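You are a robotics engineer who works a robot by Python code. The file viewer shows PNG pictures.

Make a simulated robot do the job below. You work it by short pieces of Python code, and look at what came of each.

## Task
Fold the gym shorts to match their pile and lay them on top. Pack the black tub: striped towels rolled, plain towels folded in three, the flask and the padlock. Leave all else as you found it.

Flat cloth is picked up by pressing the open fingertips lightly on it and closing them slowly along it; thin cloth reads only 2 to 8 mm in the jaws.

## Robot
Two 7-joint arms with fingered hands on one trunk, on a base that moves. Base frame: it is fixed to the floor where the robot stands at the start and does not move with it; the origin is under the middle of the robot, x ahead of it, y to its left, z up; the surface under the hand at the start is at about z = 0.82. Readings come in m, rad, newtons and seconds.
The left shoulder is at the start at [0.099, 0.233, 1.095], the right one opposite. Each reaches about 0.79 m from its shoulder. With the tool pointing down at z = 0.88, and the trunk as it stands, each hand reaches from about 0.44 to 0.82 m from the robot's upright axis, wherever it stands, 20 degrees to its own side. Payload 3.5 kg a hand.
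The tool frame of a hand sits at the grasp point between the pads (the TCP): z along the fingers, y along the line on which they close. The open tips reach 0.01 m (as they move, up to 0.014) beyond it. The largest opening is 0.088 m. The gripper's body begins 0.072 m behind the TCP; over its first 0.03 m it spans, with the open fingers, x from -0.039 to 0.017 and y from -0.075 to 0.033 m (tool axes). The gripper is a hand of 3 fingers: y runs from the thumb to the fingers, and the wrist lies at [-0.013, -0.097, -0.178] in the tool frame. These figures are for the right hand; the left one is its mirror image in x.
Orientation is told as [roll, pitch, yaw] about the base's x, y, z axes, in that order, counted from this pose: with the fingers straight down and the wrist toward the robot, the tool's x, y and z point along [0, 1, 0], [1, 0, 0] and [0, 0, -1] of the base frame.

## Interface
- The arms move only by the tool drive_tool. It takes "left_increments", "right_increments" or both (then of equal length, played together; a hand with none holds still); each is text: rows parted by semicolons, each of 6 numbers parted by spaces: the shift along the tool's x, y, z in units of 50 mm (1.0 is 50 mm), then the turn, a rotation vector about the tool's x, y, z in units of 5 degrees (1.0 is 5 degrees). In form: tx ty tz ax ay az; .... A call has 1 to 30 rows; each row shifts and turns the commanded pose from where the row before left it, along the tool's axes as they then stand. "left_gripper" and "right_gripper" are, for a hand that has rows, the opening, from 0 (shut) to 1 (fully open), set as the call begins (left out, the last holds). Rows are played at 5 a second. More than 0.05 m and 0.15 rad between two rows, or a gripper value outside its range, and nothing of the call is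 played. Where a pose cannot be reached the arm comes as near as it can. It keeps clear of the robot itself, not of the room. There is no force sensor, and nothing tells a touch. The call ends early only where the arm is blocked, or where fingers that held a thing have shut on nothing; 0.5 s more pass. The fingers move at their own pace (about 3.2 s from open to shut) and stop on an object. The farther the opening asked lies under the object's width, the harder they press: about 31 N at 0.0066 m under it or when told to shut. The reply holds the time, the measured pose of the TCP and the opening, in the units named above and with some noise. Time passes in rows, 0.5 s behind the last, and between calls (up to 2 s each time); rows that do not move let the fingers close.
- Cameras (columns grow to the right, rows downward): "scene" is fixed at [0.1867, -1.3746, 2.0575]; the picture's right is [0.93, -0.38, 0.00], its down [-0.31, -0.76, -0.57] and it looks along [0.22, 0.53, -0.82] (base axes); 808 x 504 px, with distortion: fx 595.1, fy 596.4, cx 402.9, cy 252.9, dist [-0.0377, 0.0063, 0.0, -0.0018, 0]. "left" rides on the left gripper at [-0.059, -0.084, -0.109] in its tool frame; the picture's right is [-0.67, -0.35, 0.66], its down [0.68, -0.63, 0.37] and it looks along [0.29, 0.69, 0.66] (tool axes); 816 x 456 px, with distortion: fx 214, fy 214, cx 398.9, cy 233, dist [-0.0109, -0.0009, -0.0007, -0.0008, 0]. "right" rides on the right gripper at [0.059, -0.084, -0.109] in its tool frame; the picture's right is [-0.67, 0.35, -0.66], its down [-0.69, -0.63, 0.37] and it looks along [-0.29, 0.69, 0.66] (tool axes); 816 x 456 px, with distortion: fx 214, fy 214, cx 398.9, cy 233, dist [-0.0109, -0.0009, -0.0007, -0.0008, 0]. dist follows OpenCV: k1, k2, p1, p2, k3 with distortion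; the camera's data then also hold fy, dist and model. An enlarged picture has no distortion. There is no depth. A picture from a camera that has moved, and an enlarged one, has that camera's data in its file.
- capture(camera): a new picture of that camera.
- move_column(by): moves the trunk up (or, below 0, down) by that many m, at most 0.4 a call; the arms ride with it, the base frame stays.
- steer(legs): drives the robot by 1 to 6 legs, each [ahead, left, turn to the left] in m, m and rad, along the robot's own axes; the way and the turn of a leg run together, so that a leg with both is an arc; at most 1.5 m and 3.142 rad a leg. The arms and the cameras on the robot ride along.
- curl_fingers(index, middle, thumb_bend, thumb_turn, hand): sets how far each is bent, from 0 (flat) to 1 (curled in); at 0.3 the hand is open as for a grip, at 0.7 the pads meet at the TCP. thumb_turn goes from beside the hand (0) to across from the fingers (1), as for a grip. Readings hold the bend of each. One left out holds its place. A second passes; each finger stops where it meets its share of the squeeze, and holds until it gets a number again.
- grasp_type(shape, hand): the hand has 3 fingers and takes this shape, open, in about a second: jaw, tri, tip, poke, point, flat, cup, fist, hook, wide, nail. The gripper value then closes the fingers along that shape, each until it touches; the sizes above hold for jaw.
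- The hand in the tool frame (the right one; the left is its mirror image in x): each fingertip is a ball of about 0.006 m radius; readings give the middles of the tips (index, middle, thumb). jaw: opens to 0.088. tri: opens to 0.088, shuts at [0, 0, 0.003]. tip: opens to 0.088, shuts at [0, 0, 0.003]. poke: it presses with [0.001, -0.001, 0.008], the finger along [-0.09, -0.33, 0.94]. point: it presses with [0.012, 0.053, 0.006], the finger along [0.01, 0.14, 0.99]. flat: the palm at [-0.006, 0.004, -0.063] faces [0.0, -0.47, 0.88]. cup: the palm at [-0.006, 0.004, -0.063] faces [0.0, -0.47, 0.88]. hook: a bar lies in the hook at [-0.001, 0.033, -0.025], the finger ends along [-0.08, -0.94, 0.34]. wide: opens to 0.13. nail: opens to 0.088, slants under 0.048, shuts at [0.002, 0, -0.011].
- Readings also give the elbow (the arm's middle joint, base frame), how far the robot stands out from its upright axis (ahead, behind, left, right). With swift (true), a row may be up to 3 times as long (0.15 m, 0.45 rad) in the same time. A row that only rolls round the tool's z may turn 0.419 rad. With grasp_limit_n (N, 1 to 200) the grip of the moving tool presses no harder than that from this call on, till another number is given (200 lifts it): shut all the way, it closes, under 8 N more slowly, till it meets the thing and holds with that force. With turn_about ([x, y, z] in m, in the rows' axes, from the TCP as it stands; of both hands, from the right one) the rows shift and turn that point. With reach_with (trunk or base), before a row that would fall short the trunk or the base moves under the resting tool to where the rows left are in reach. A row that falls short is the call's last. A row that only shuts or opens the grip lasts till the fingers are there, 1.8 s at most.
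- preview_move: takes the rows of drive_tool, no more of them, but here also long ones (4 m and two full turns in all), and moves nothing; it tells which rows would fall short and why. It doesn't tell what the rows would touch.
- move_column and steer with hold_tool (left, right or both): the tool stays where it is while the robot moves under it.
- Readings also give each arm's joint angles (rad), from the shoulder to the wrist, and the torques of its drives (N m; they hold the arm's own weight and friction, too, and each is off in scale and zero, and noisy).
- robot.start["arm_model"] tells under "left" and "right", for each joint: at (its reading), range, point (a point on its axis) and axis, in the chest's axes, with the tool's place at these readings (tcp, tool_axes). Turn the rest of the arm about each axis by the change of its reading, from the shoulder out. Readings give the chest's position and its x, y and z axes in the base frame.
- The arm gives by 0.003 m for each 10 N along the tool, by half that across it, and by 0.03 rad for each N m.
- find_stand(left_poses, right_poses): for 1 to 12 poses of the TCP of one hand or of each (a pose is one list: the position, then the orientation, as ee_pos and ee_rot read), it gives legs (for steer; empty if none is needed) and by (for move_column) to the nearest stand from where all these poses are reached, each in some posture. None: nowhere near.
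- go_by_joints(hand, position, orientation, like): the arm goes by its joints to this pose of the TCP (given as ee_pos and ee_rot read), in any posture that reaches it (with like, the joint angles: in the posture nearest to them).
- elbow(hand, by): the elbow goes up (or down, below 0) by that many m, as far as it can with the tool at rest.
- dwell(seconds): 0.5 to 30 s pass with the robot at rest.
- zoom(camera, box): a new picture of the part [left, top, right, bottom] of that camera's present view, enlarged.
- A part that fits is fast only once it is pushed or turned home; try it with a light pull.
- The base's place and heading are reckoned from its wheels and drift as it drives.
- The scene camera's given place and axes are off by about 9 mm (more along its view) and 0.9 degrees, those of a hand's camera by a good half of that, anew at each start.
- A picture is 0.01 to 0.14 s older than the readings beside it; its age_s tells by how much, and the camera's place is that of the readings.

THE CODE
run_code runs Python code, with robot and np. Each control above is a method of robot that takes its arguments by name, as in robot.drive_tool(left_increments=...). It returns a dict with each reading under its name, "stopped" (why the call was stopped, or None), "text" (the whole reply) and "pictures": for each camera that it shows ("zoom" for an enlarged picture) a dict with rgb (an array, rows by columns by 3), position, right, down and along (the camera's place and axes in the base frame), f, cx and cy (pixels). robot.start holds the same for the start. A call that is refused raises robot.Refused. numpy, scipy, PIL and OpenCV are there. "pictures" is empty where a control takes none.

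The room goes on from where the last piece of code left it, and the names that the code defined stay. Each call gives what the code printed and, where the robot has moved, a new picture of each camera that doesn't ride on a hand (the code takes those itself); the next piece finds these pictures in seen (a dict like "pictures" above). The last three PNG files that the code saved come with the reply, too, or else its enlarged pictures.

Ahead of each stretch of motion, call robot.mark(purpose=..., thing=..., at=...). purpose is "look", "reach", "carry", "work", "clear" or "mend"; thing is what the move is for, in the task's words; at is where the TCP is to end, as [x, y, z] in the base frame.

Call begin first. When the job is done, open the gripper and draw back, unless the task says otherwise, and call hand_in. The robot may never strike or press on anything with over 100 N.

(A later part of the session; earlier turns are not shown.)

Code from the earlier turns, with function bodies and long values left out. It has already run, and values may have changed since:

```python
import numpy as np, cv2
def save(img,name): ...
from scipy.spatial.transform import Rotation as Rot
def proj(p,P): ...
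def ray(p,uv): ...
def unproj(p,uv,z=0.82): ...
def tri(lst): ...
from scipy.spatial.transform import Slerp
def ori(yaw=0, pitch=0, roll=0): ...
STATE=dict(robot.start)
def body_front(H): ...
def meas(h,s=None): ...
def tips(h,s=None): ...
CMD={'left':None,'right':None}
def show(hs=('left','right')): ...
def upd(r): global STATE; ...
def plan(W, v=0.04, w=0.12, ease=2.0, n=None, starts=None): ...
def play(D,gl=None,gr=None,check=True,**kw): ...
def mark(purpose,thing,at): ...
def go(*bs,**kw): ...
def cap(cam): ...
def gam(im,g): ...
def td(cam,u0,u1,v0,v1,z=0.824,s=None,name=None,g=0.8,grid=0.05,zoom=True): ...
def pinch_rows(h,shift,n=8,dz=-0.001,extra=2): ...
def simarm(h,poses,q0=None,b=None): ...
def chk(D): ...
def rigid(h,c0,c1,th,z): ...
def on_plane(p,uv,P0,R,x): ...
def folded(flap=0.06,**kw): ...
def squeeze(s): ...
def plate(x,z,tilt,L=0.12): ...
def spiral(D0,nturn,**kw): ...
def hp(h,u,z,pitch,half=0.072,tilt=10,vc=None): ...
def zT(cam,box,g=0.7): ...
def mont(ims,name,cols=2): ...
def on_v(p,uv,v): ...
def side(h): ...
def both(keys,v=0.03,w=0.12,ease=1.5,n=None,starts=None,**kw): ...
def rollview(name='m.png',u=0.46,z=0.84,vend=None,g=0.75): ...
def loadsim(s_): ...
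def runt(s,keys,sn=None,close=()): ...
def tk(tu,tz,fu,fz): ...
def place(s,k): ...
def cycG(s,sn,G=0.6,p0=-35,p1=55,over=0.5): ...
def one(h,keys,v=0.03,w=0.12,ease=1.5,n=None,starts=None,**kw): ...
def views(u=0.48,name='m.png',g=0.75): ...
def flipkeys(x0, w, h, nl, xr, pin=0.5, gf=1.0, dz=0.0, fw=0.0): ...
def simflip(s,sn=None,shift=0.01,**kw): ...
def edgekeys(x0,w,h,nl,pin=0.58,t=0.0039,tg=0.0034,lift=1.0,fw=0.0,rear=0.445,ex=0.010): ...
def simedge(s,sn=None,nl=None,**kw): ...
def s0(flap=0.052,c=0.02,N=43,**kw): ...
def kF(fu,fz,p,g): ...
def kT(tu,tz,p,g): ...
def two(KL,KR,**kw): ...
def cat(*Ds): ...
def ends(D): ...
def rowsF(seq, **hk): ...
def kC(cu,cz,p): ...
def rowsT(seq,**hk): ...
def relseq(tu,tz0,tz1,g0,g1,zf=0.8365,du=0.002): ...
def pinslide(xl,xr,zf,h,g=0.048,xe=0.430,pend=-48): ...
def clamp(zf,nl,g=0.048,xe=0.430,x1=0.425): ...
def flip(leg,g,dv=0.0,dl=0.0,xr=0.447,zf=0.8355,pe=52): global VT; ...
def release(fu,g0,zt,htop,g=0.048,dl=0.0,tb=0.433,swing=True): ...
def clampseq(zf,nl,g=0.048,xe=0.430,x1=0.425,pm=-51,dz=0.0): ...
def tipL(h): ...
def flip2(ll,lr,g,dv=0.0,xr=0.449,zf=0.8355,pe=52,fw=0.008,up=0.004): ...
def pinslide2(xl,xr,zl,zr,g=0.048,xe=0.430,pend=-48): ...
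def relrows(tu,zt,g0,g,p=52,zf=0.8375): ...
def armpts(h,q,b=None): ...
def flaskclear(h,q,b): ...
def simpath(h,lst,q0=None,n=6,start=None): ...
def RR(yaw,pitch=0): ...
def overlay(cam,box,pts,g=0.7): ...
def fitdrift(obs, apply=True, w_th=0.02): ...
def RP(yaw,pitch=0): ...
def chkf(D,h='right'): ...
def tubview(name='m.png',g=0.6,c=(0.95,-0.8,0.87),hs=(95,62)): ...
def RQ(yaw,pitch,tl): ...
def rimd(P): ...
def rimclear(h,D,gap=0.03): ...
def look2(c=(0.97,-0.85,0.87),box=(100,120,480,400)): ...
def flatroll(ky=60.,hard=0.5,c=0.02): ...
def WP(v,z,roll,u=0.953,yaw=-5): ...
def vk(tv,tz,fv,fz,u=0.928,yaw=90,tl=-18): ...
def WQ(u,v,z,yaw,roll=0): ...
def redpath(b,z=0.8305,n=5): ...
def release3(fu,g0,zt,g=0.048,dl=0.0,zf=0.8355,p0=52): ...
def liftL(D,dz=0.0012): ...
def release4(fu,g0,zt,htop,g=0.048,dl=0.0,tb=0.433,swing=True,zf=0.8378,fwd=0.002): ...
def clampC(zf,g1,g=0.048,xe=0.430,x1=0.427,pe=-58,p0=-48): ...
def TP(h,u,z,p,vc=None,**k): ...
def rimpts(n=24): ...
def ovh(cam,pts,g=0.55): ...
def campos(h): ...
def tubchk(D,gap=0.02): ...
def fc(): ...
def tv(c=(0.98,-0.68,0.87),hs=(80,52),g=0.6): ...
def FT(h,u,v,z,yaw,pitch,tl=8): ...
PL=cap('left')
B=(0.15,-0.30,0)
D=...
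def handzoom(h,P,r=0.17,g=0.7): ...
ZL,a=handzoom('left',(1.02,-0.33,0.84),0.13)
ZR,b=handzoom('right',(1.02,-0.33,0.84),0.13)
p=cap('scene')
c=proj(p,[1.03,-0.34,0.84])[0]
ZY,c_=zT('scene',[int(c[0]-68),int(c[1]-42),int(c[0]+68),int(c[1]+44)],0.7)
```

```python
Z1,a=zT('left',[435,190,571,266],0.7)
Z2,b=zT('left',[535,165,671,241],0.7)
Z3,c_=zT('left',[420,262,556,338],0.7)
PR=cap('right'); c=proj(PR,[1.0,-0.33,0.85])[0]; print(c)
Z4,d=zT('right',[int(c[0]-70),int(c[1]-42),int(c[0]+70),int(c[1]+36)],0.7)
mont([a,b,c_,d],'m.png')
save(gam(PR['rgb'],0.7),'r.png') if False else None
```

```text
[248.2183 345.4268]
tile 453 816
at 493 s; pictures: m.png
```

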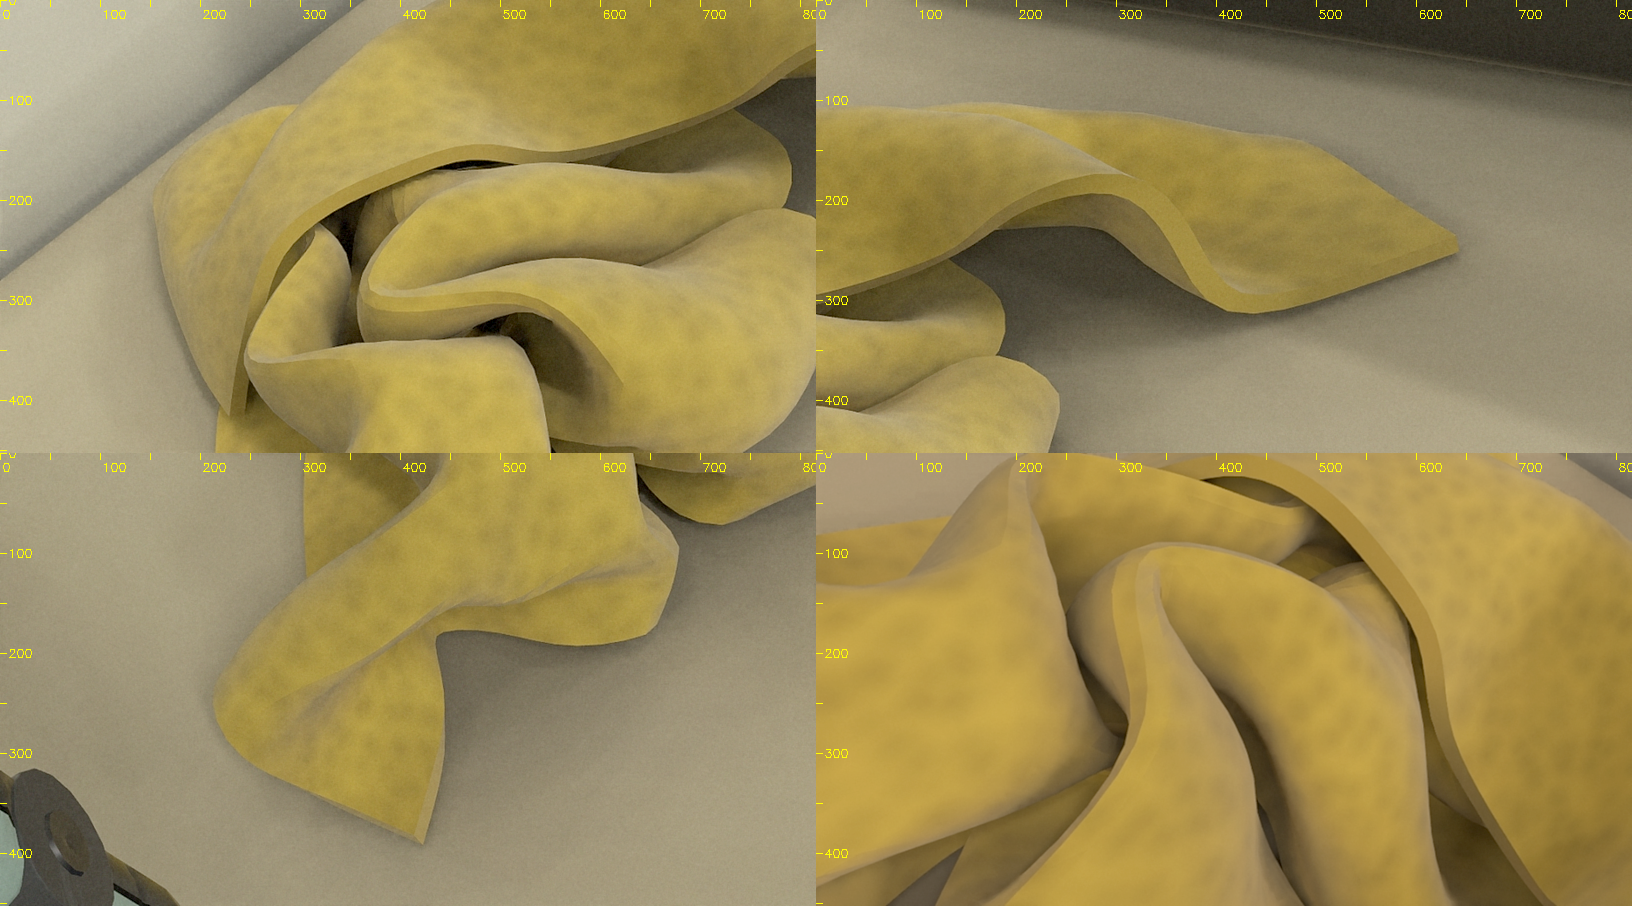

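```python
def tri_curve(camA,ptsA,camB,polyB,n=40):
    # each pixel of A against a polyline in B
    PB=np.vstack([np.linspace(a,b,n) for a,b in zip(np.array(polyB,float)[:-1],np.array(polyB,float)[1:])]); oB,dB=ray(camB,PB); dB=dB/np.linalg.norm(dB,axis=1)[:,None]; out=[]
    for q in ptsA:
        o,d=ray(camA,q); d=d[0]/np.linalg.norm(d[0]); nn=np.cross(d,dB); e=np.abs(nn@(oB-o))/np.linalg.norm(nn,axis=1); i=e.argmin()
        P,r=tri([(camA,q),(camB,PB[i])]); out.append(P); print(q,P.round(3),PB[i].round(0),'miss %.4f'%e[i])
    return np.array(out)
print('C3',unproj(Z2,(643,250),0.821),'bend',unproj(Z2,(430,311),0.821),'other edge',unproj(Z2,(490,140),0.825))
print('C1',unproj(Z3,(423,390),0.821),tri([(Z3,(423,390)),(ZR,(82,299))]))
poly=[(283,510-507+500),(297,945-507),(345,895-507),(360,866-507),(385,863-507),(394,830-507),(393,720-507),(392,665-507),(378,648-507)]
E=tri_curve(Z2,[(430,300),(370,230),(290,180),(200,205),(100,268)],ZY,poly)
E2=tri_curve(Z1,[(560,155),(470,152),(380,180),(310,220),(262,285),(245,350),(235,413)],ZY,poly)
```

```text
C3 [[ 0.9471 -0.4582  0.821 ]] bend [[ 0.9623 -0.43    0.821 ]] other edge [[ 0.9868 -0.472   0.825 ]]
C1 [[ 0.9255 -0.2344  0.821 ]] (array([ 0.9232, -0.2348,  0.8259]), [0.0006, 0.0006])
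(430, 300) [ 0.961 -0.43   0.825] [295. 446.] miss 0.0002
(370, 230) [ 0.968 -0.428  0.844] [318. 416.] miss 0.0002
(290, 180) [ 0.979 -0.424  0.858] [345. 387.] miss 0.0001
(200, 205) [ 0.988 -0.411  0.858] [358. 362.] miss 0.0000
(100, 268) [ 1.007 -0.398  0.841] [385. 356.] miss 0.0001
(560, 155) [ 1.016 -0.371  0.849] [394. 295.] miss 0.0003
(470, 152) [ 1.017 -0.353  0.865] [393. 241.] miss 0.0003
(380, 180) [ 1.021 -0.333  0.871] [393. 197.] miss 0.0001
(310, 220) [ 1.026 -0.316  0.87 ] [392. 168.] miss 0.0002
(262, 285) [ 1.031 -0.298  0.858] [388. 154.] miss 0.0000
(245, 350) [ 1.041 -0.285  0.835] [392. 164.] miss 0.0001
(235, 413) [ 1.049 -0.273  0.811] [392. 175.] miss 0.0002
at 493 s; pictures: none, as the robot has not moved
```

```python
mark('reach','yellow plain towel',(0.968,-0.449,0.83))
B=(0.174,-0.26,4); print(B[0]+body_front(B[2]))
go(B)
D=plan({'right':[(np.array([0.955,-0.443,0.90]),ori(-19,-5,2))],'left':[(np.array([0.80,-0.10,0.99]),ori(-15,-25,-10))]},v=0.035,w=0.12,ease=1.5)
chk(D); play(D,gr=0.045/0.088); show()
ZR,a=handzoom('right',(0.975,-0.445,0.825),0.05); ZL,b=handzoom('left',(0.975,-0.445,0.825),0.06)
mont([a,b,gam(cap('right')['rgb'],0.7)],'m.png')
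td('right',0.91,1.06,-0.52,-0.37,z=0.825,s=4000,g=0.7,name='t0.png',grid=0.02)
```

```text
0.38547627767767645
right n 9 ikerr 0.000 low elbow [ 0.59 -0.59  1.04] low wrist [ 0.84 -0.42  1.07] low cam [ 0.88 -0.36  1.  ] end q [ 1.71  0.84 -1.16  1.05  1.35 -1.44  1.48] end elbow [ 0.6  -0.57  1.05]
left n 9 ikerr 0.000 low elbow [0.5  0.17 0.96] low wrist [ 0.66 -0.02  1.11] low cam [ 0.67 -0.11  1.06] end q [ 1.25  0.89 -0.45  1.9   1.24 -1.4   1.1 ] end elbow [0.5  0.17 0.96]
every row is in reach
left [ 0.7996 -0.1002  0.9899] ypr [-15.1 -25.  -10. ] gap 0.0867  err(mm) [-0.4 -0.2 -0.1] q [ 1.25  0.9  -0.44  1.91  1.25 -1.4   1.1 ] elbow [0.5  0.17 0.96]
right [ 0.9547 -0.4435  0.9001] ypr [-19.1  -4.9   1.9] gap 0.0447  err(mm) [-0.3 -0.5  0.1] q [ 1.7   0.84 -1.14  1.06  1.34 -1.47  1.49] elbow [ 0.59 -0.57  1.05]
base [ 0.173 -0.253  3.924] t 497.1 stopped None
tile 456 816
at 497 s; pictures: scene, m.png, t0.png
```

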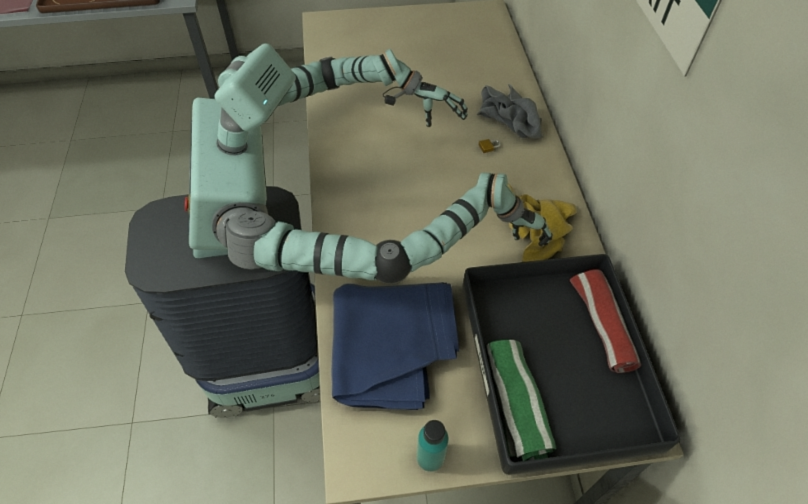

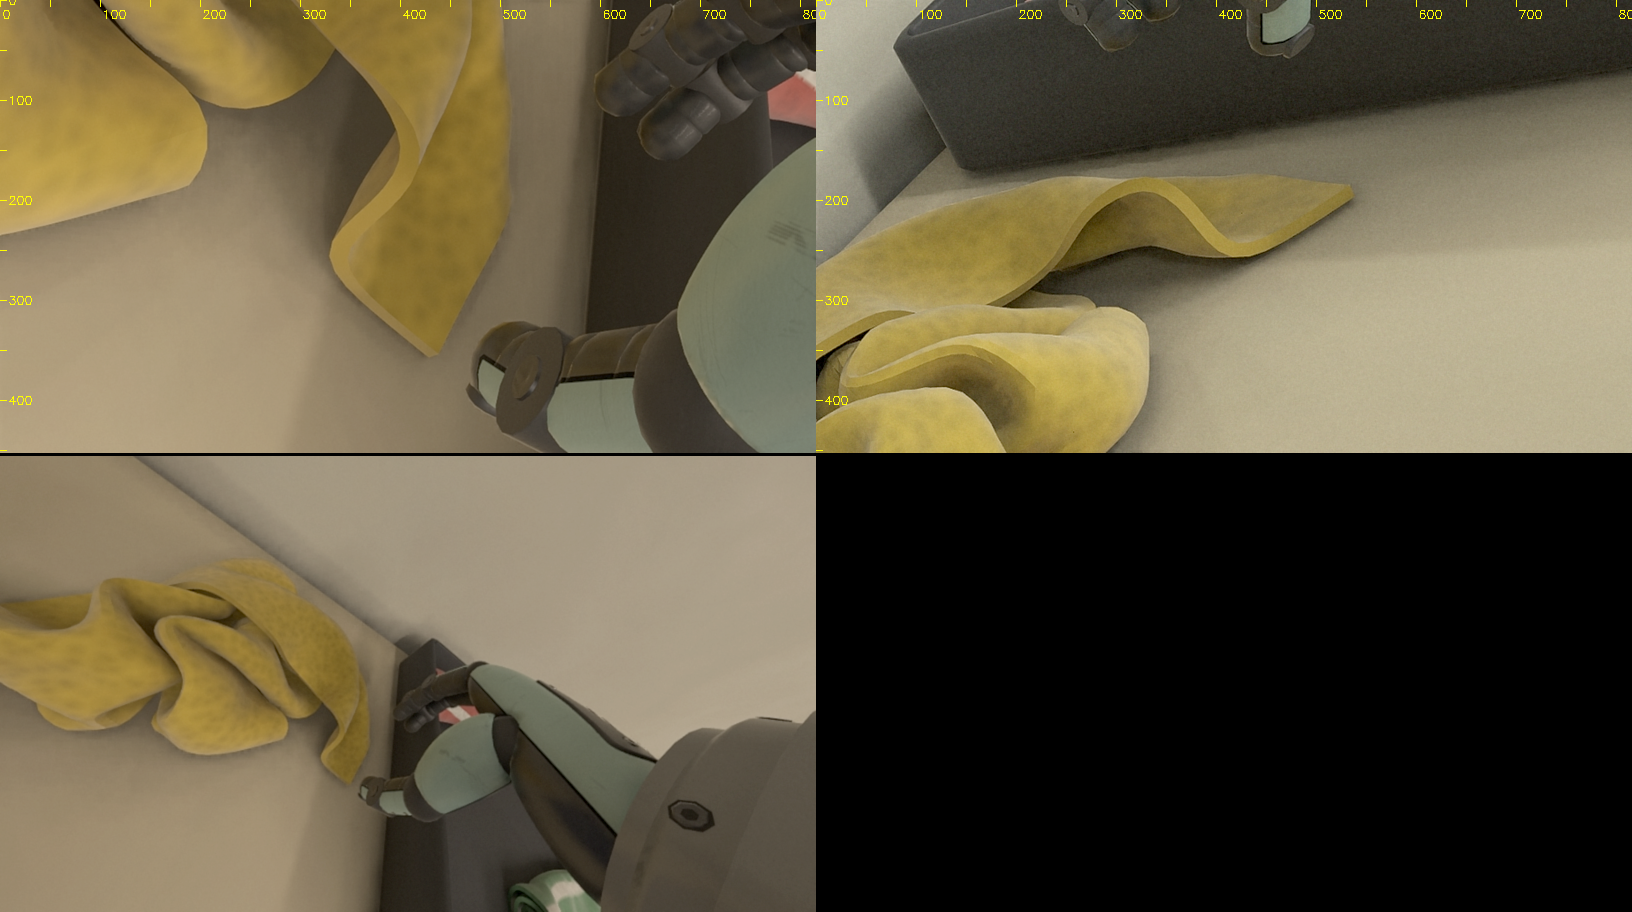

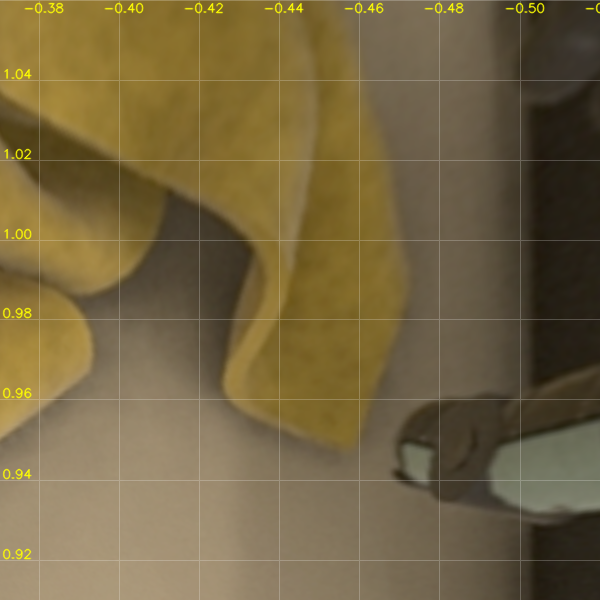

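```python
R=ori(-19,-5,0)
D=plan({'right':[(np.array([0.9655,-0.4505,0.852]),R),(np.array([0.9655,-0.4505,0.8305]),R)]},v=[0.025,0.009],w=0.1,ease=1.2)
play(D,gr=0.033/0.088); print(tips('right').round(4))
ZR,a=handzoom('right',(0.968,-0.447,0.83),0.035)
play({'right':pinch_rows('right',0.0,n=7,dz=-0.0003,extra=1)},gr=0,grasp_limit_n=10)
print(tipL('right'),tips('right').round(4))
ZR,b=handzoom('right',(0.968,-0.447,0.83),0.035); ZL,c_=handzoom('left',(0.968,-0.447,0.83),0.04)
mont([a,b,c_],'m.png')
```

```text
[[ 0.9886 -0.4531  0.8313]
 [ 0.984  -0.4668  0.8327]
 [ 0.9441 -0.4427  0.8289]]
0.013937808292554548 [[ 0.9708 -0.4433  0.8293]
 [ 0.9672 -0.4594  0.8287]
 [ 0.9564 -0.4455  0.8296]]
tile 453 816
at 502 s; pictures: scene, m.png
```

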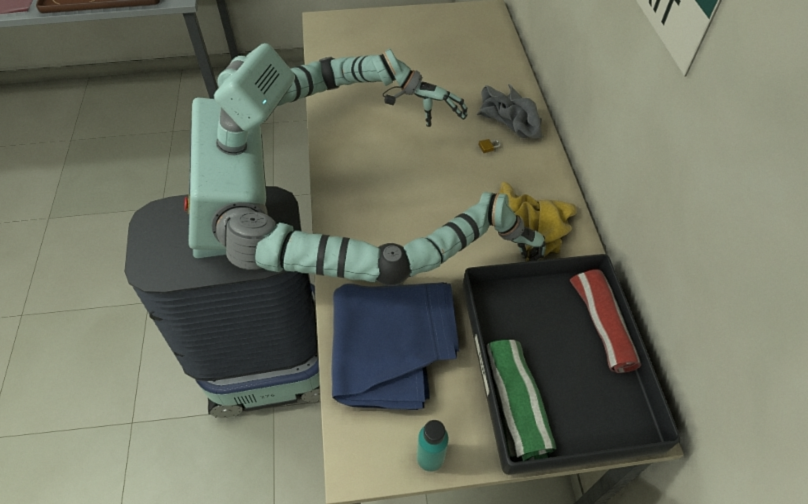

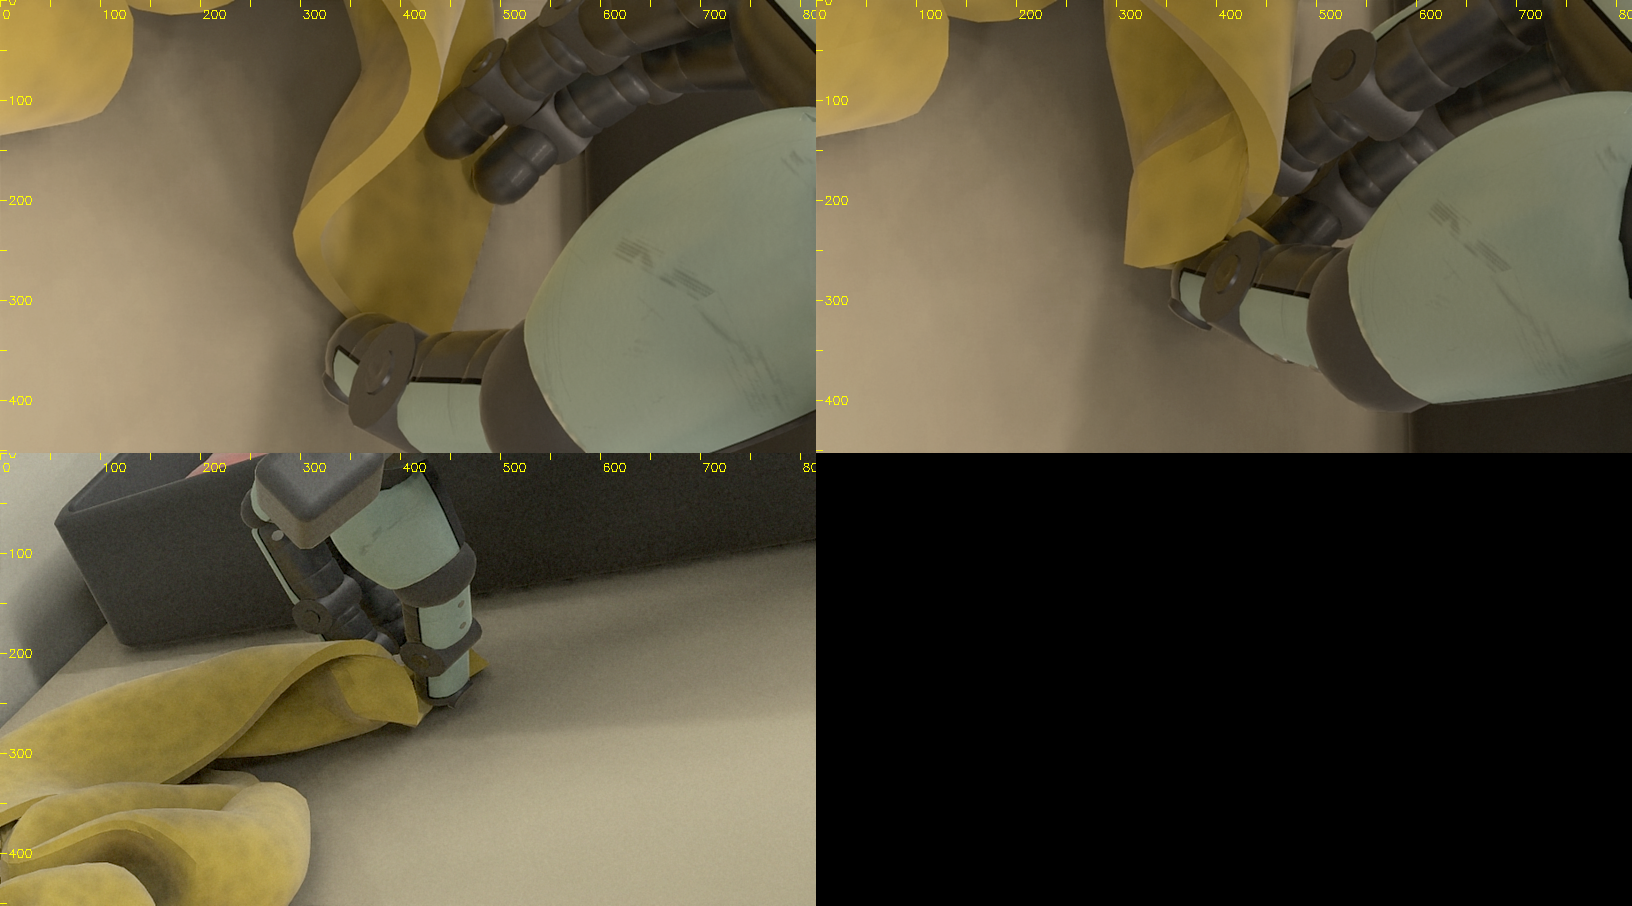

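```python
mark('work','yellow plain towel',(0.72,-0.27,1.2))
D=plan({'right':[(np.array([0.96,-0.445,0.845]),ori(-19,-8,0)),(np.array([0.945,-0.43,0.89]),ori(-17,-15,0))]},v=[0.008,0.018],w=0.1,ease=1.0)
play(D); print(tipL('right'))
P=meas('right')[0]
ZR,b=handzoom('right',P,0.04); ZL,c_=handzoom('left',P,0.06)
p=cap('scene'); c=proj(p,P)[0]; ZS,a=zT('scene',[int(c[0]-50),int(c[1]-32),int(c[0]+55),int(c[1]+34)],0.7)
mont([a,b,c_],'m.png')
```

```text
0.014608302433890203
tile 507 816
at 504 s; pictures: scene, m.png
```

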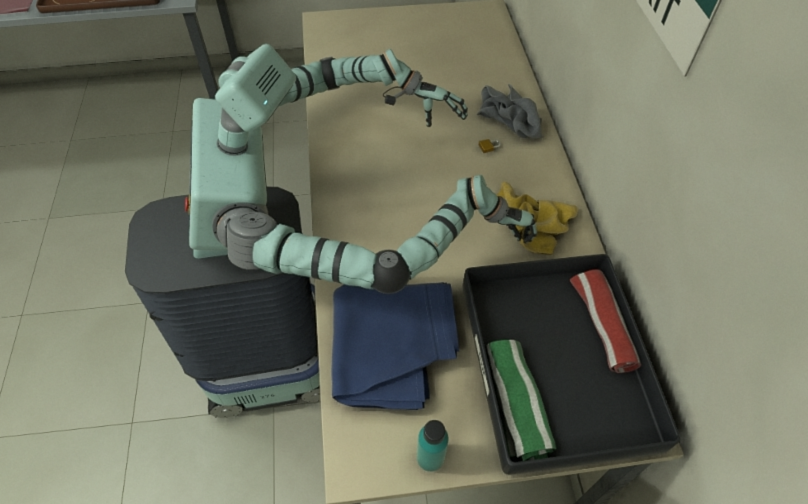

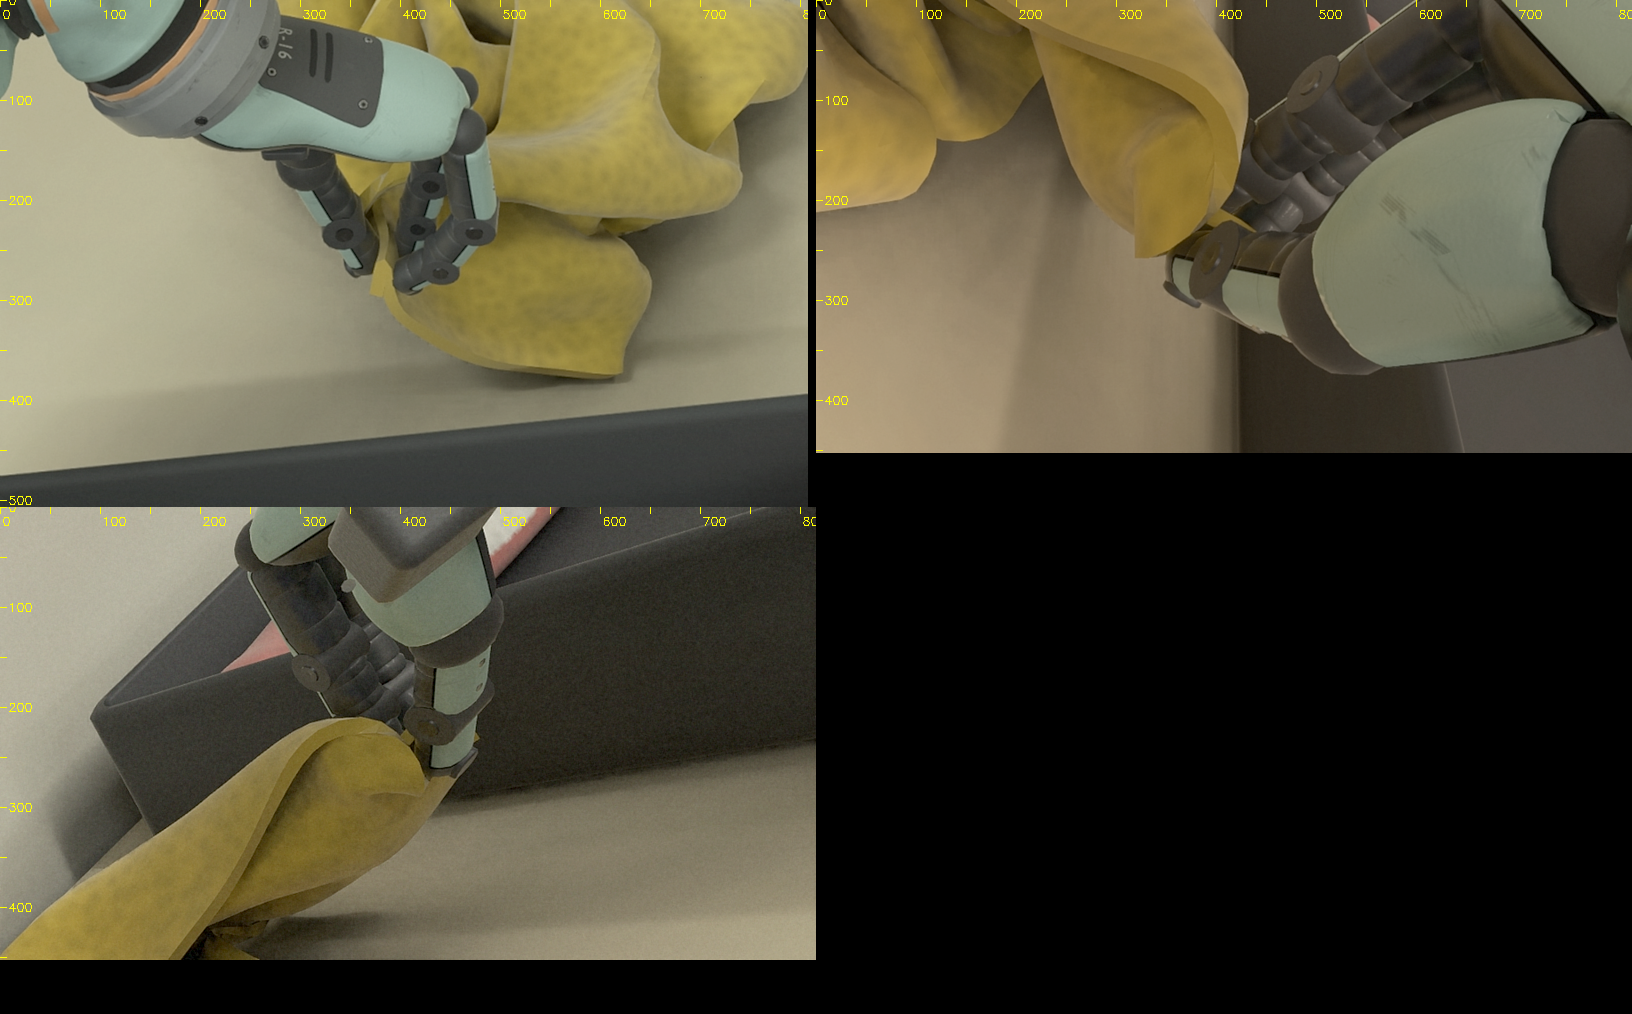

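```python
D=plan({'right':[(np.array([0.90,-0.38,1.02]),ori(-10,-30,5)),(np.array([0.82,-0.34,1.24]),ori(4,-55,8))]},v=0.035,w=0.1,ease=2.0)
chk(D); play(D); print(tipL('right')); show()
def hangview(P,name='m.png',g=0.7,hs=(120,76)):
    p=cap('scene'); c=proj(p,P)[0]; c=np.array([np.clip(c[0],hs[0],807-hs[0]),np.clip(c[1],hs[1],503-hs[1])])
    ZS,a=zT('scene',[int(c[0]-hs[0]),int(c[1]-hs[1]),int(c[0]+hs[0]),int(c[1]+hs[1])],g)
    PL=cap('left'); PR=cap('right'); mont([a,gam(PL['rgb'],g),gam(PR['rgb'],g)],name); return ZS,PL,PR
ZS,PL,PR=hangview((0.83,-0.34,1.04))
```

```text
right n 13 ikerr 0.000 low elbow [ 0.59 -0.59  1.04] low wrist [ 0.8  -0.4   1.04] low cam [ 0.85 -0.34  0.98] end q [ 1.97  1.19 -0.95  1.89  0.97 -1.4   1.67] end elbow [ 0.54 -0.64  1.15]
every row is in reach
0.013819822719557508
left [ 0.7999 -0.1     0.9897] ypr [-15.1 -25.  -10. ] gap 0.0867  err(mm) [-0.1 -0.  -0.3] q [ 1.25  0.9  -0.44  1.91  1.25 -1.4   1.1 ] elbow [0.5  0.17 0.96]
right [ 0.8197 -0.3396  1.2402] ypr [  4.2 -55.2   7.6] gap 0.0  err(mm) [-0.3  0.4  0.2] q [ 1.98  1.18 -0.95  1.9   0.98 -1.42  1.67] elbow [ 0.54 -0.64  1.15]
base [ 0.173 -0.252  3.924] t 506.7 stopped None
tile 507 816
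at 507 s; pictures: scene, m.png
```

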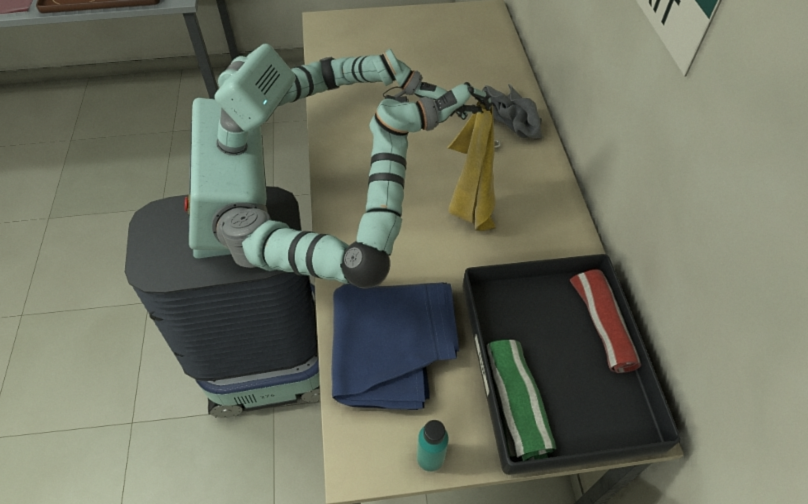

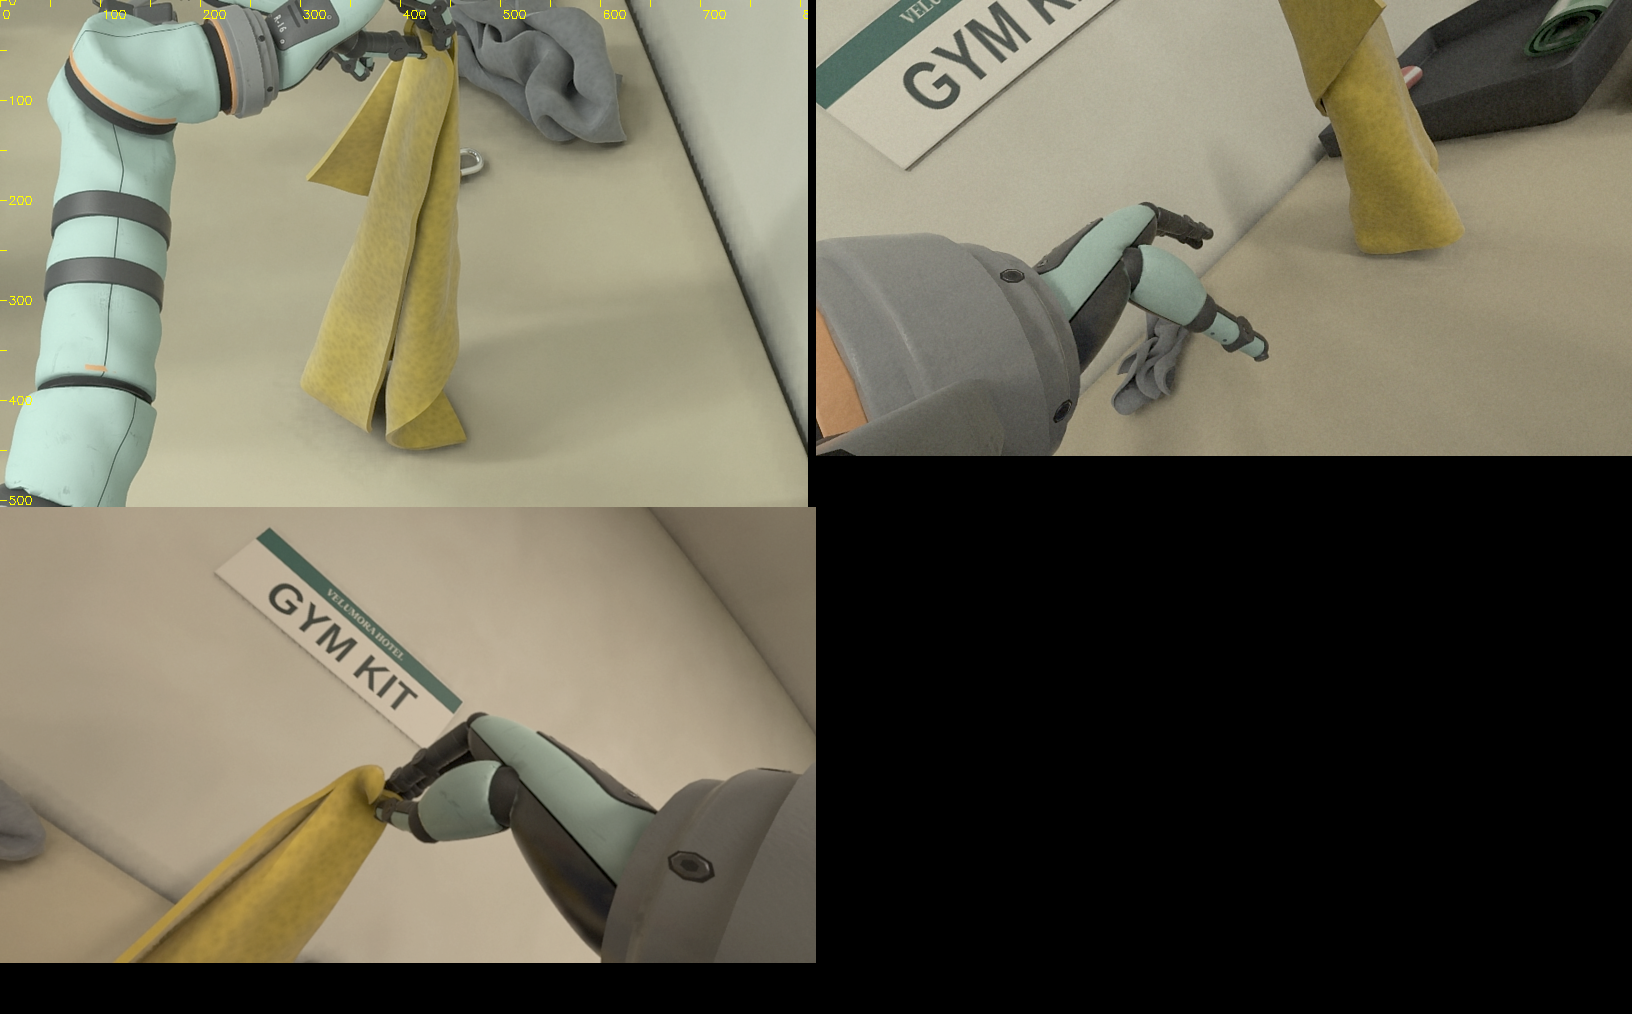

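```python
ZL,a=zT('left',[470,0,670,112],0.7)
p=cap('scene'); ZS,b=zT('scene',[425,100,525,163],0.7)
ZR,c_=zT('right',[0,230,400,456],0.7)
mont([a,b,c_],'m.png')
```

```text
tile 507 816
at 509 s; pictures: m.png
```

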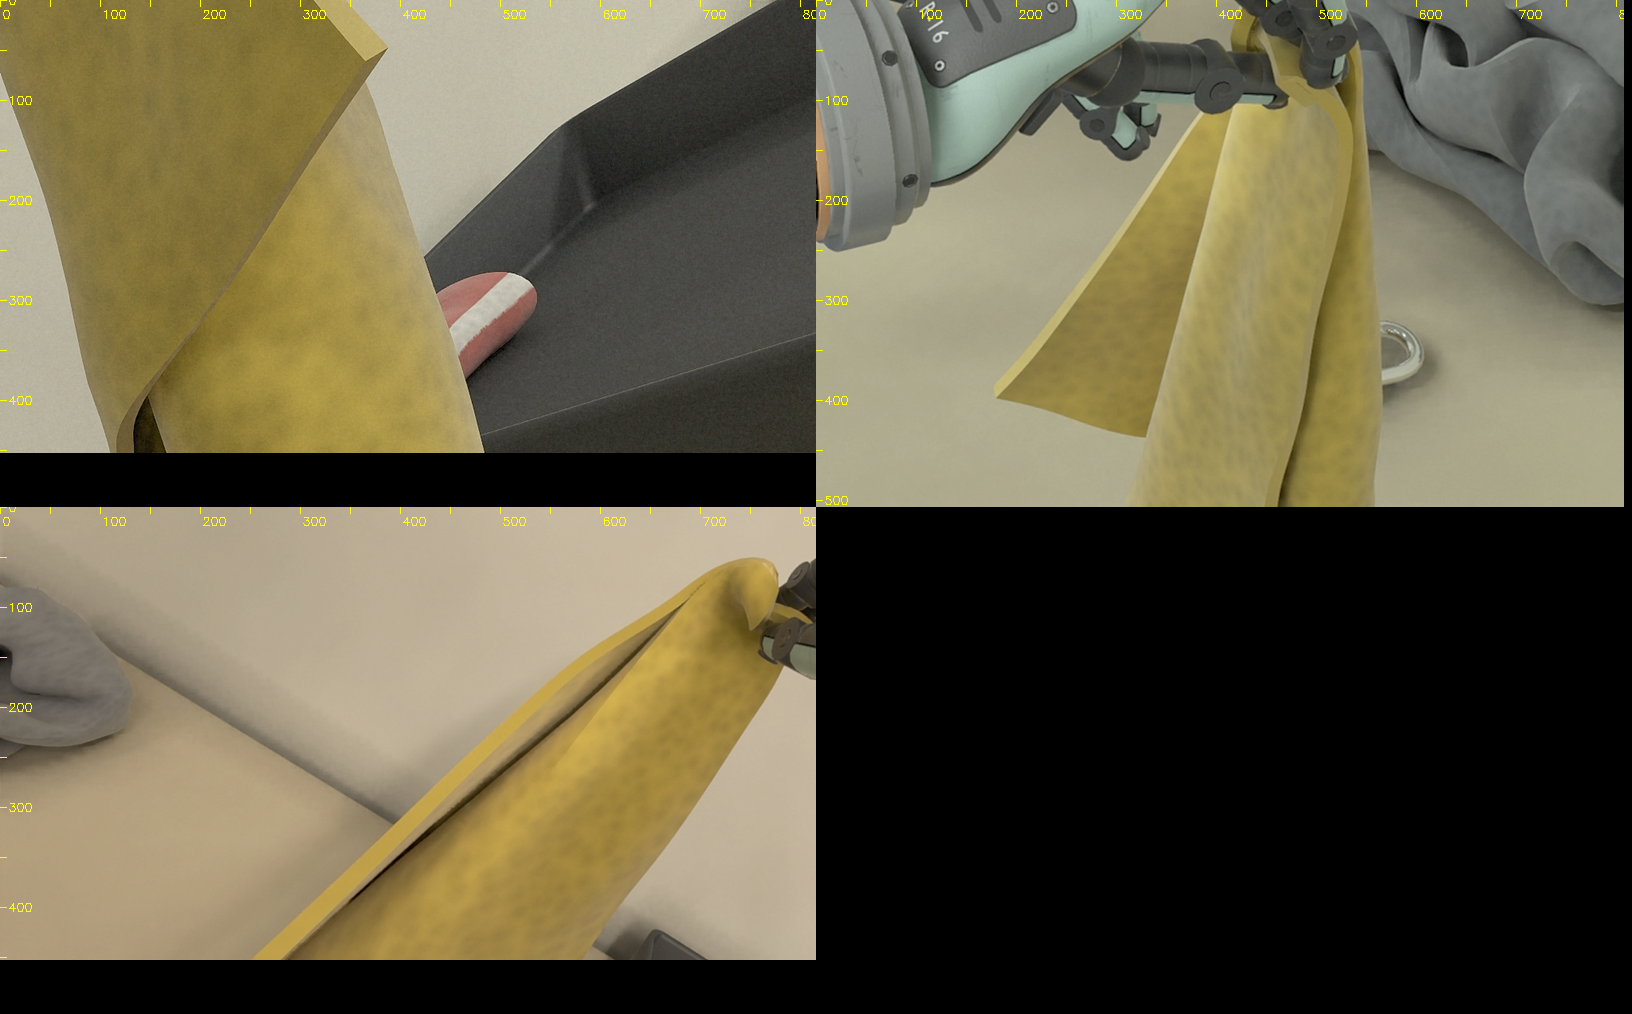

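```python
C4,r=tri([(ZL,(377,53)),(ZS,(179,393))]); print(C4,r, np.linalg.norm(C4-meas('right')[0]))
lo=tri_curve(ZL,[(300,165),(235,265)],ZS,[(179,398),(240,412),(280,428),(330,437)])
up=tri_curve(ZL,[(328,3)],ZS,[(179,390),(290,245),(385,110)])
e_long=lo[-1]-C4; e_long/=np.linalg.norm(e_long); e_short=meas('right')[0]-C4; e_short/=np.linalg.norm(e_short); e2=up[0]-C4; e2/=np.linalg.norm(e2)
print(e_long,e_short,e2,e_long@e2,np.cross(e_long,e2))
print(campos('left'))
# drift check: right fingertips in the scene zoom
print(proj(ZS,tips('right')))
```

```text
[ 0.7713 -0.2731  1.0583] [0.0003, 0.0003] 0.19959397486430866
(300, 165) [ 0.789 -0.276  1.051] [238. 412.] miss 0.0001
(235, 265) [ 0.807 -0.278  1.043] [297. 431.] miss 0.0001
(328, 3) [ 0.776 -0.273  1.068] [196. 368.] miss 0.0002
[ 0.9114 -0.1208 -0.3935] [ 0.2424 -0.3332  0.9112] [ 0.388  -0.033   0.9211] -0.004798728273667736 [-0.1243 -0.9921  0.0168]
[ 0.6682 -0.105   1.0608]
[[475.0408  29.8397]
 [492.2476  67.9213]
 [440.557   78.4944]]
at 509 s; pictures: none, as the robot has not moved
```

```python
def cornerR(h,e_long,e_short):
    z=np.array(e_long,float); z/=np.linalg.norm(z); x=np.array(e_short,float)*(-1 if h=='left' else 1); x-=z*(x@z); x/=np.linalg.norm(x)
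    return np.c_[x,np.cross(z,x),z]
def handpts(h,p,R,q=None):
    sx=1 if h=='right' else -1
    L=[([0,0,-0.01],0.03),([0,0,-0.05],0.035),([-0.01*sx,-0.04,-0.10],0.04),([-0.013*sx,-0.07,-0.14],0.045),([-0.013*sx,-0.097,-0.178],0.05),([0.059*sx,-0.084,-0.109],0.025)]
    P=np.array([p+R@np.array(a) for a,_ in L]); r=np.array([b for _,b in L])
    if q is not None:
        A=armpts(h,q); P=np.vstack([P,np.linspace(A[3],A[5],6)]); r=np.r_[r,np.full(6,0.048)]
    return P,r
def armgap(D):
    n=len(next(iter(D.values()))); S={}
    for h in ('left','right'):
        if h in D: S[h]=[handpts(h,p,R,e[0]) for (p,R),e in zip(D[h],simarm(h,D[h]))]
        else: S[h]=[handpts(h,*meas(h),np.array(STATE[h+'_joint angles']))]*n
    g=[(np.linalg.norm(a[0][:,None]-b[0][None],axis=2)-a[1][:,None]-b[1][None]).min() for a,b in zip(S['left'],S['right'])]
    print('gap between arms',np.round(g,3)); return min(g)
RG=cornerR('left',e_long,e2); G=C4+0.017*e_long+0.015*e2; print(RG.round(2),G)
Rm=Slerp([0,1],Rot.from_matrix([meas('left')[1],RG]))(0.55).as_matrix()
D=plan({'left':[(np.array([0.725,-0.17,1.035]),Rm),(G-0.065*e_long,RG)]},v=0.03,w=0.14,ease=1.5)
chk(D); armgap(D)
```

```text
[[-0.39  0.12  0.91]
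 [ 0.03  0.99 -0.12]
 [-0.92 -0.02 -0.39]] [ 0.7927 -0.2756  1.0655]
left n 15 ikerr 0.004 low elbow [ 0.53 -0.03  0.88] low wrist [ 0.55 -0.11  1.09] low cam [ 0.66 -0.11  1.06] end q [ 1.45 -0.37 -0.34  1.62  0.01 -2.61  2.97] end elbow [ 0.49 -0.18  0.92]
left hand would fall short: row 14, 15 (row 14: the arm would meet the robot's body; short by 0.013 m and 0.087 rad; the last pose is in reach with the trunk moved by 0.05 m; with reach_with the robot looks for a place from which the rows are in reach)
gap between arms [0.214 0.202 0.19  0.178 0.165 0.15  0.135 0.118 0.1   0.082 0.063 0.044 0.028 0.017 0.015]
at 510 s; pictures: scene
```

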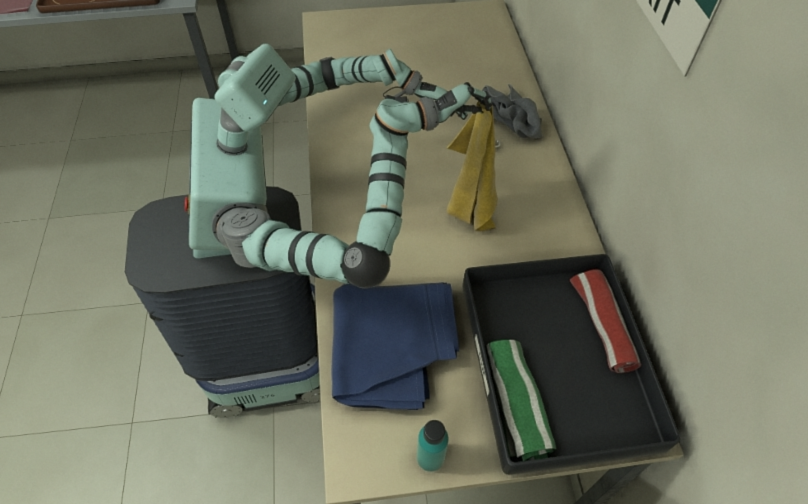

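```python
for az in (-25,-35,-45):
    RG2=Rot.from_euler('z',az,degrees=True).as_matrix()@RG; zt=RG2[:,2]
    D=plan({'left':[(G-0.075*zt,RG2),(G-0.003*zt,RG2)]},v=[0.03,0.018],w=0.14,ease=1.5)
    print(az); chk(D); armgap(D)
```

```text
-25
left n 16 ikerr 0.000 low elbow [ 0.54 -0.09  0.91] low wrist [ 0.65 -0.02  1.11] low cam [ 0.66 -0.11  1.07] end q [ 1.47  0.1  -0.54  1.75  0.61 -2.3   2.97] end elbow [ 0.55 -0.06  0.93]
every row is in reach
gap between arms [0.207 0.18  0.155 0.133 0.113 0.094 0.078 0.063 0.05  0.038 0.028 0.021 0.015 0.012 0.019 0.023]
-35
left n 16 ikerr 0.000 low elbow [ 0.56 -0.01  0.93] low wrist [ 0.65 -0.02  1.11] low cam [ 0.66 -0.11  1.07] end q [ 1.49  0.29 -0.61  1.83  0.78 -2.11  2.93] end elbow [ 0.56 -0.01  0.95]
every row is in reach
gap between arms [0.208 0.183 0.16  0.139 0.121 0.104 0.089 0.075 0.063 0.052 0.042 0.034 0.025 0.021 0.023 0.026]
-45
left n 15 ikerr 0.000 low elbow [0.5  0.17 0.96] low wrist [ 0.65 -0.02  1.11] low cam [ 0.66 -0.11  1.07] end q [ 1.5   0.43 -0.63  1.87  0.86 -1.85  2.79] end elbow [0.56 0.03 0.96]
every row is in reach
gap between arms [0.208 0.183 0.161 0.141 0.124 0.108 0.094 0.082 0.071 0.062 0.051 0.041 0.034 0.033 0.034]
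at 510 s; pictures: scene
```

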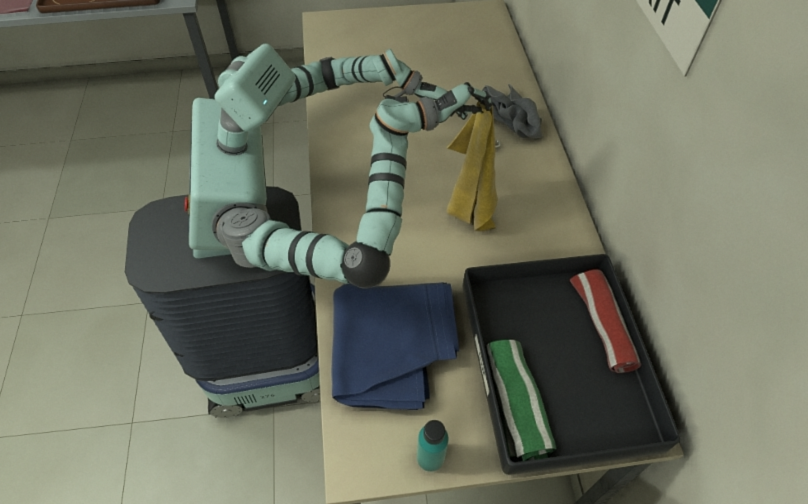

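```python
mark('reach','yellow plain towel',G)
RG2=Rot.from_euler('z',-40,degrees=True).as_matrix()@RG; zt=RG2[:,2]
D=plan({'left':[(G-0.085*zt,RG2),(G-0.04*zt,RG2)]},v=[0.03,0.02],w=0.14,ease=1.5)
play(D,gl=0.06/0.088); show()
ZL,a=handzoom('left',G,0.045)
p=cap('scene'); c=proj(p,G)[0]; ZS,b=overlay('scene',[int(c[0]-50),int(c[1]-32),int(c[0]+50),int(c[1]+31)],np.vstack([tips('left'),G]))
for q in proj(ZL,np.array([G,C4])): a=cv2.drawMarker(np.ascontiguousarray(a),(int(q[0]),int(q[1])),(255,0,0),cv2.MARKER_CROSS,14,1)
mont([a,b,gam(cap('left')['rgb'],0.7)],'m.png')
```

```text
left [ 0.7674 -0.2492  1.0812] ypr [ 42.7   0.7 -66.8] gap 0.06  err(mm) [-0.4 -0.7  0. ] q [ 1.43  0.32 -0.48  1.99  0.89 -2.17  2.83] elbow [0.56 0.01 0.94]
right [ 0.82   -0.3405  1.2395] ypr [  4.1 -55.1   7.7] gap 0.0  err(mm) [-0.  -0.5 -0.5] q [ 1.98  1.18 -0.95  1.9   0.98 -1.42  1.67] elbow [ 0.54 -0.64  1.15]
base [ 0.173 -0.252  3.924] t 514.1 stopped None
tile 507 816
at 514 s; pictures: scene, m.png
```

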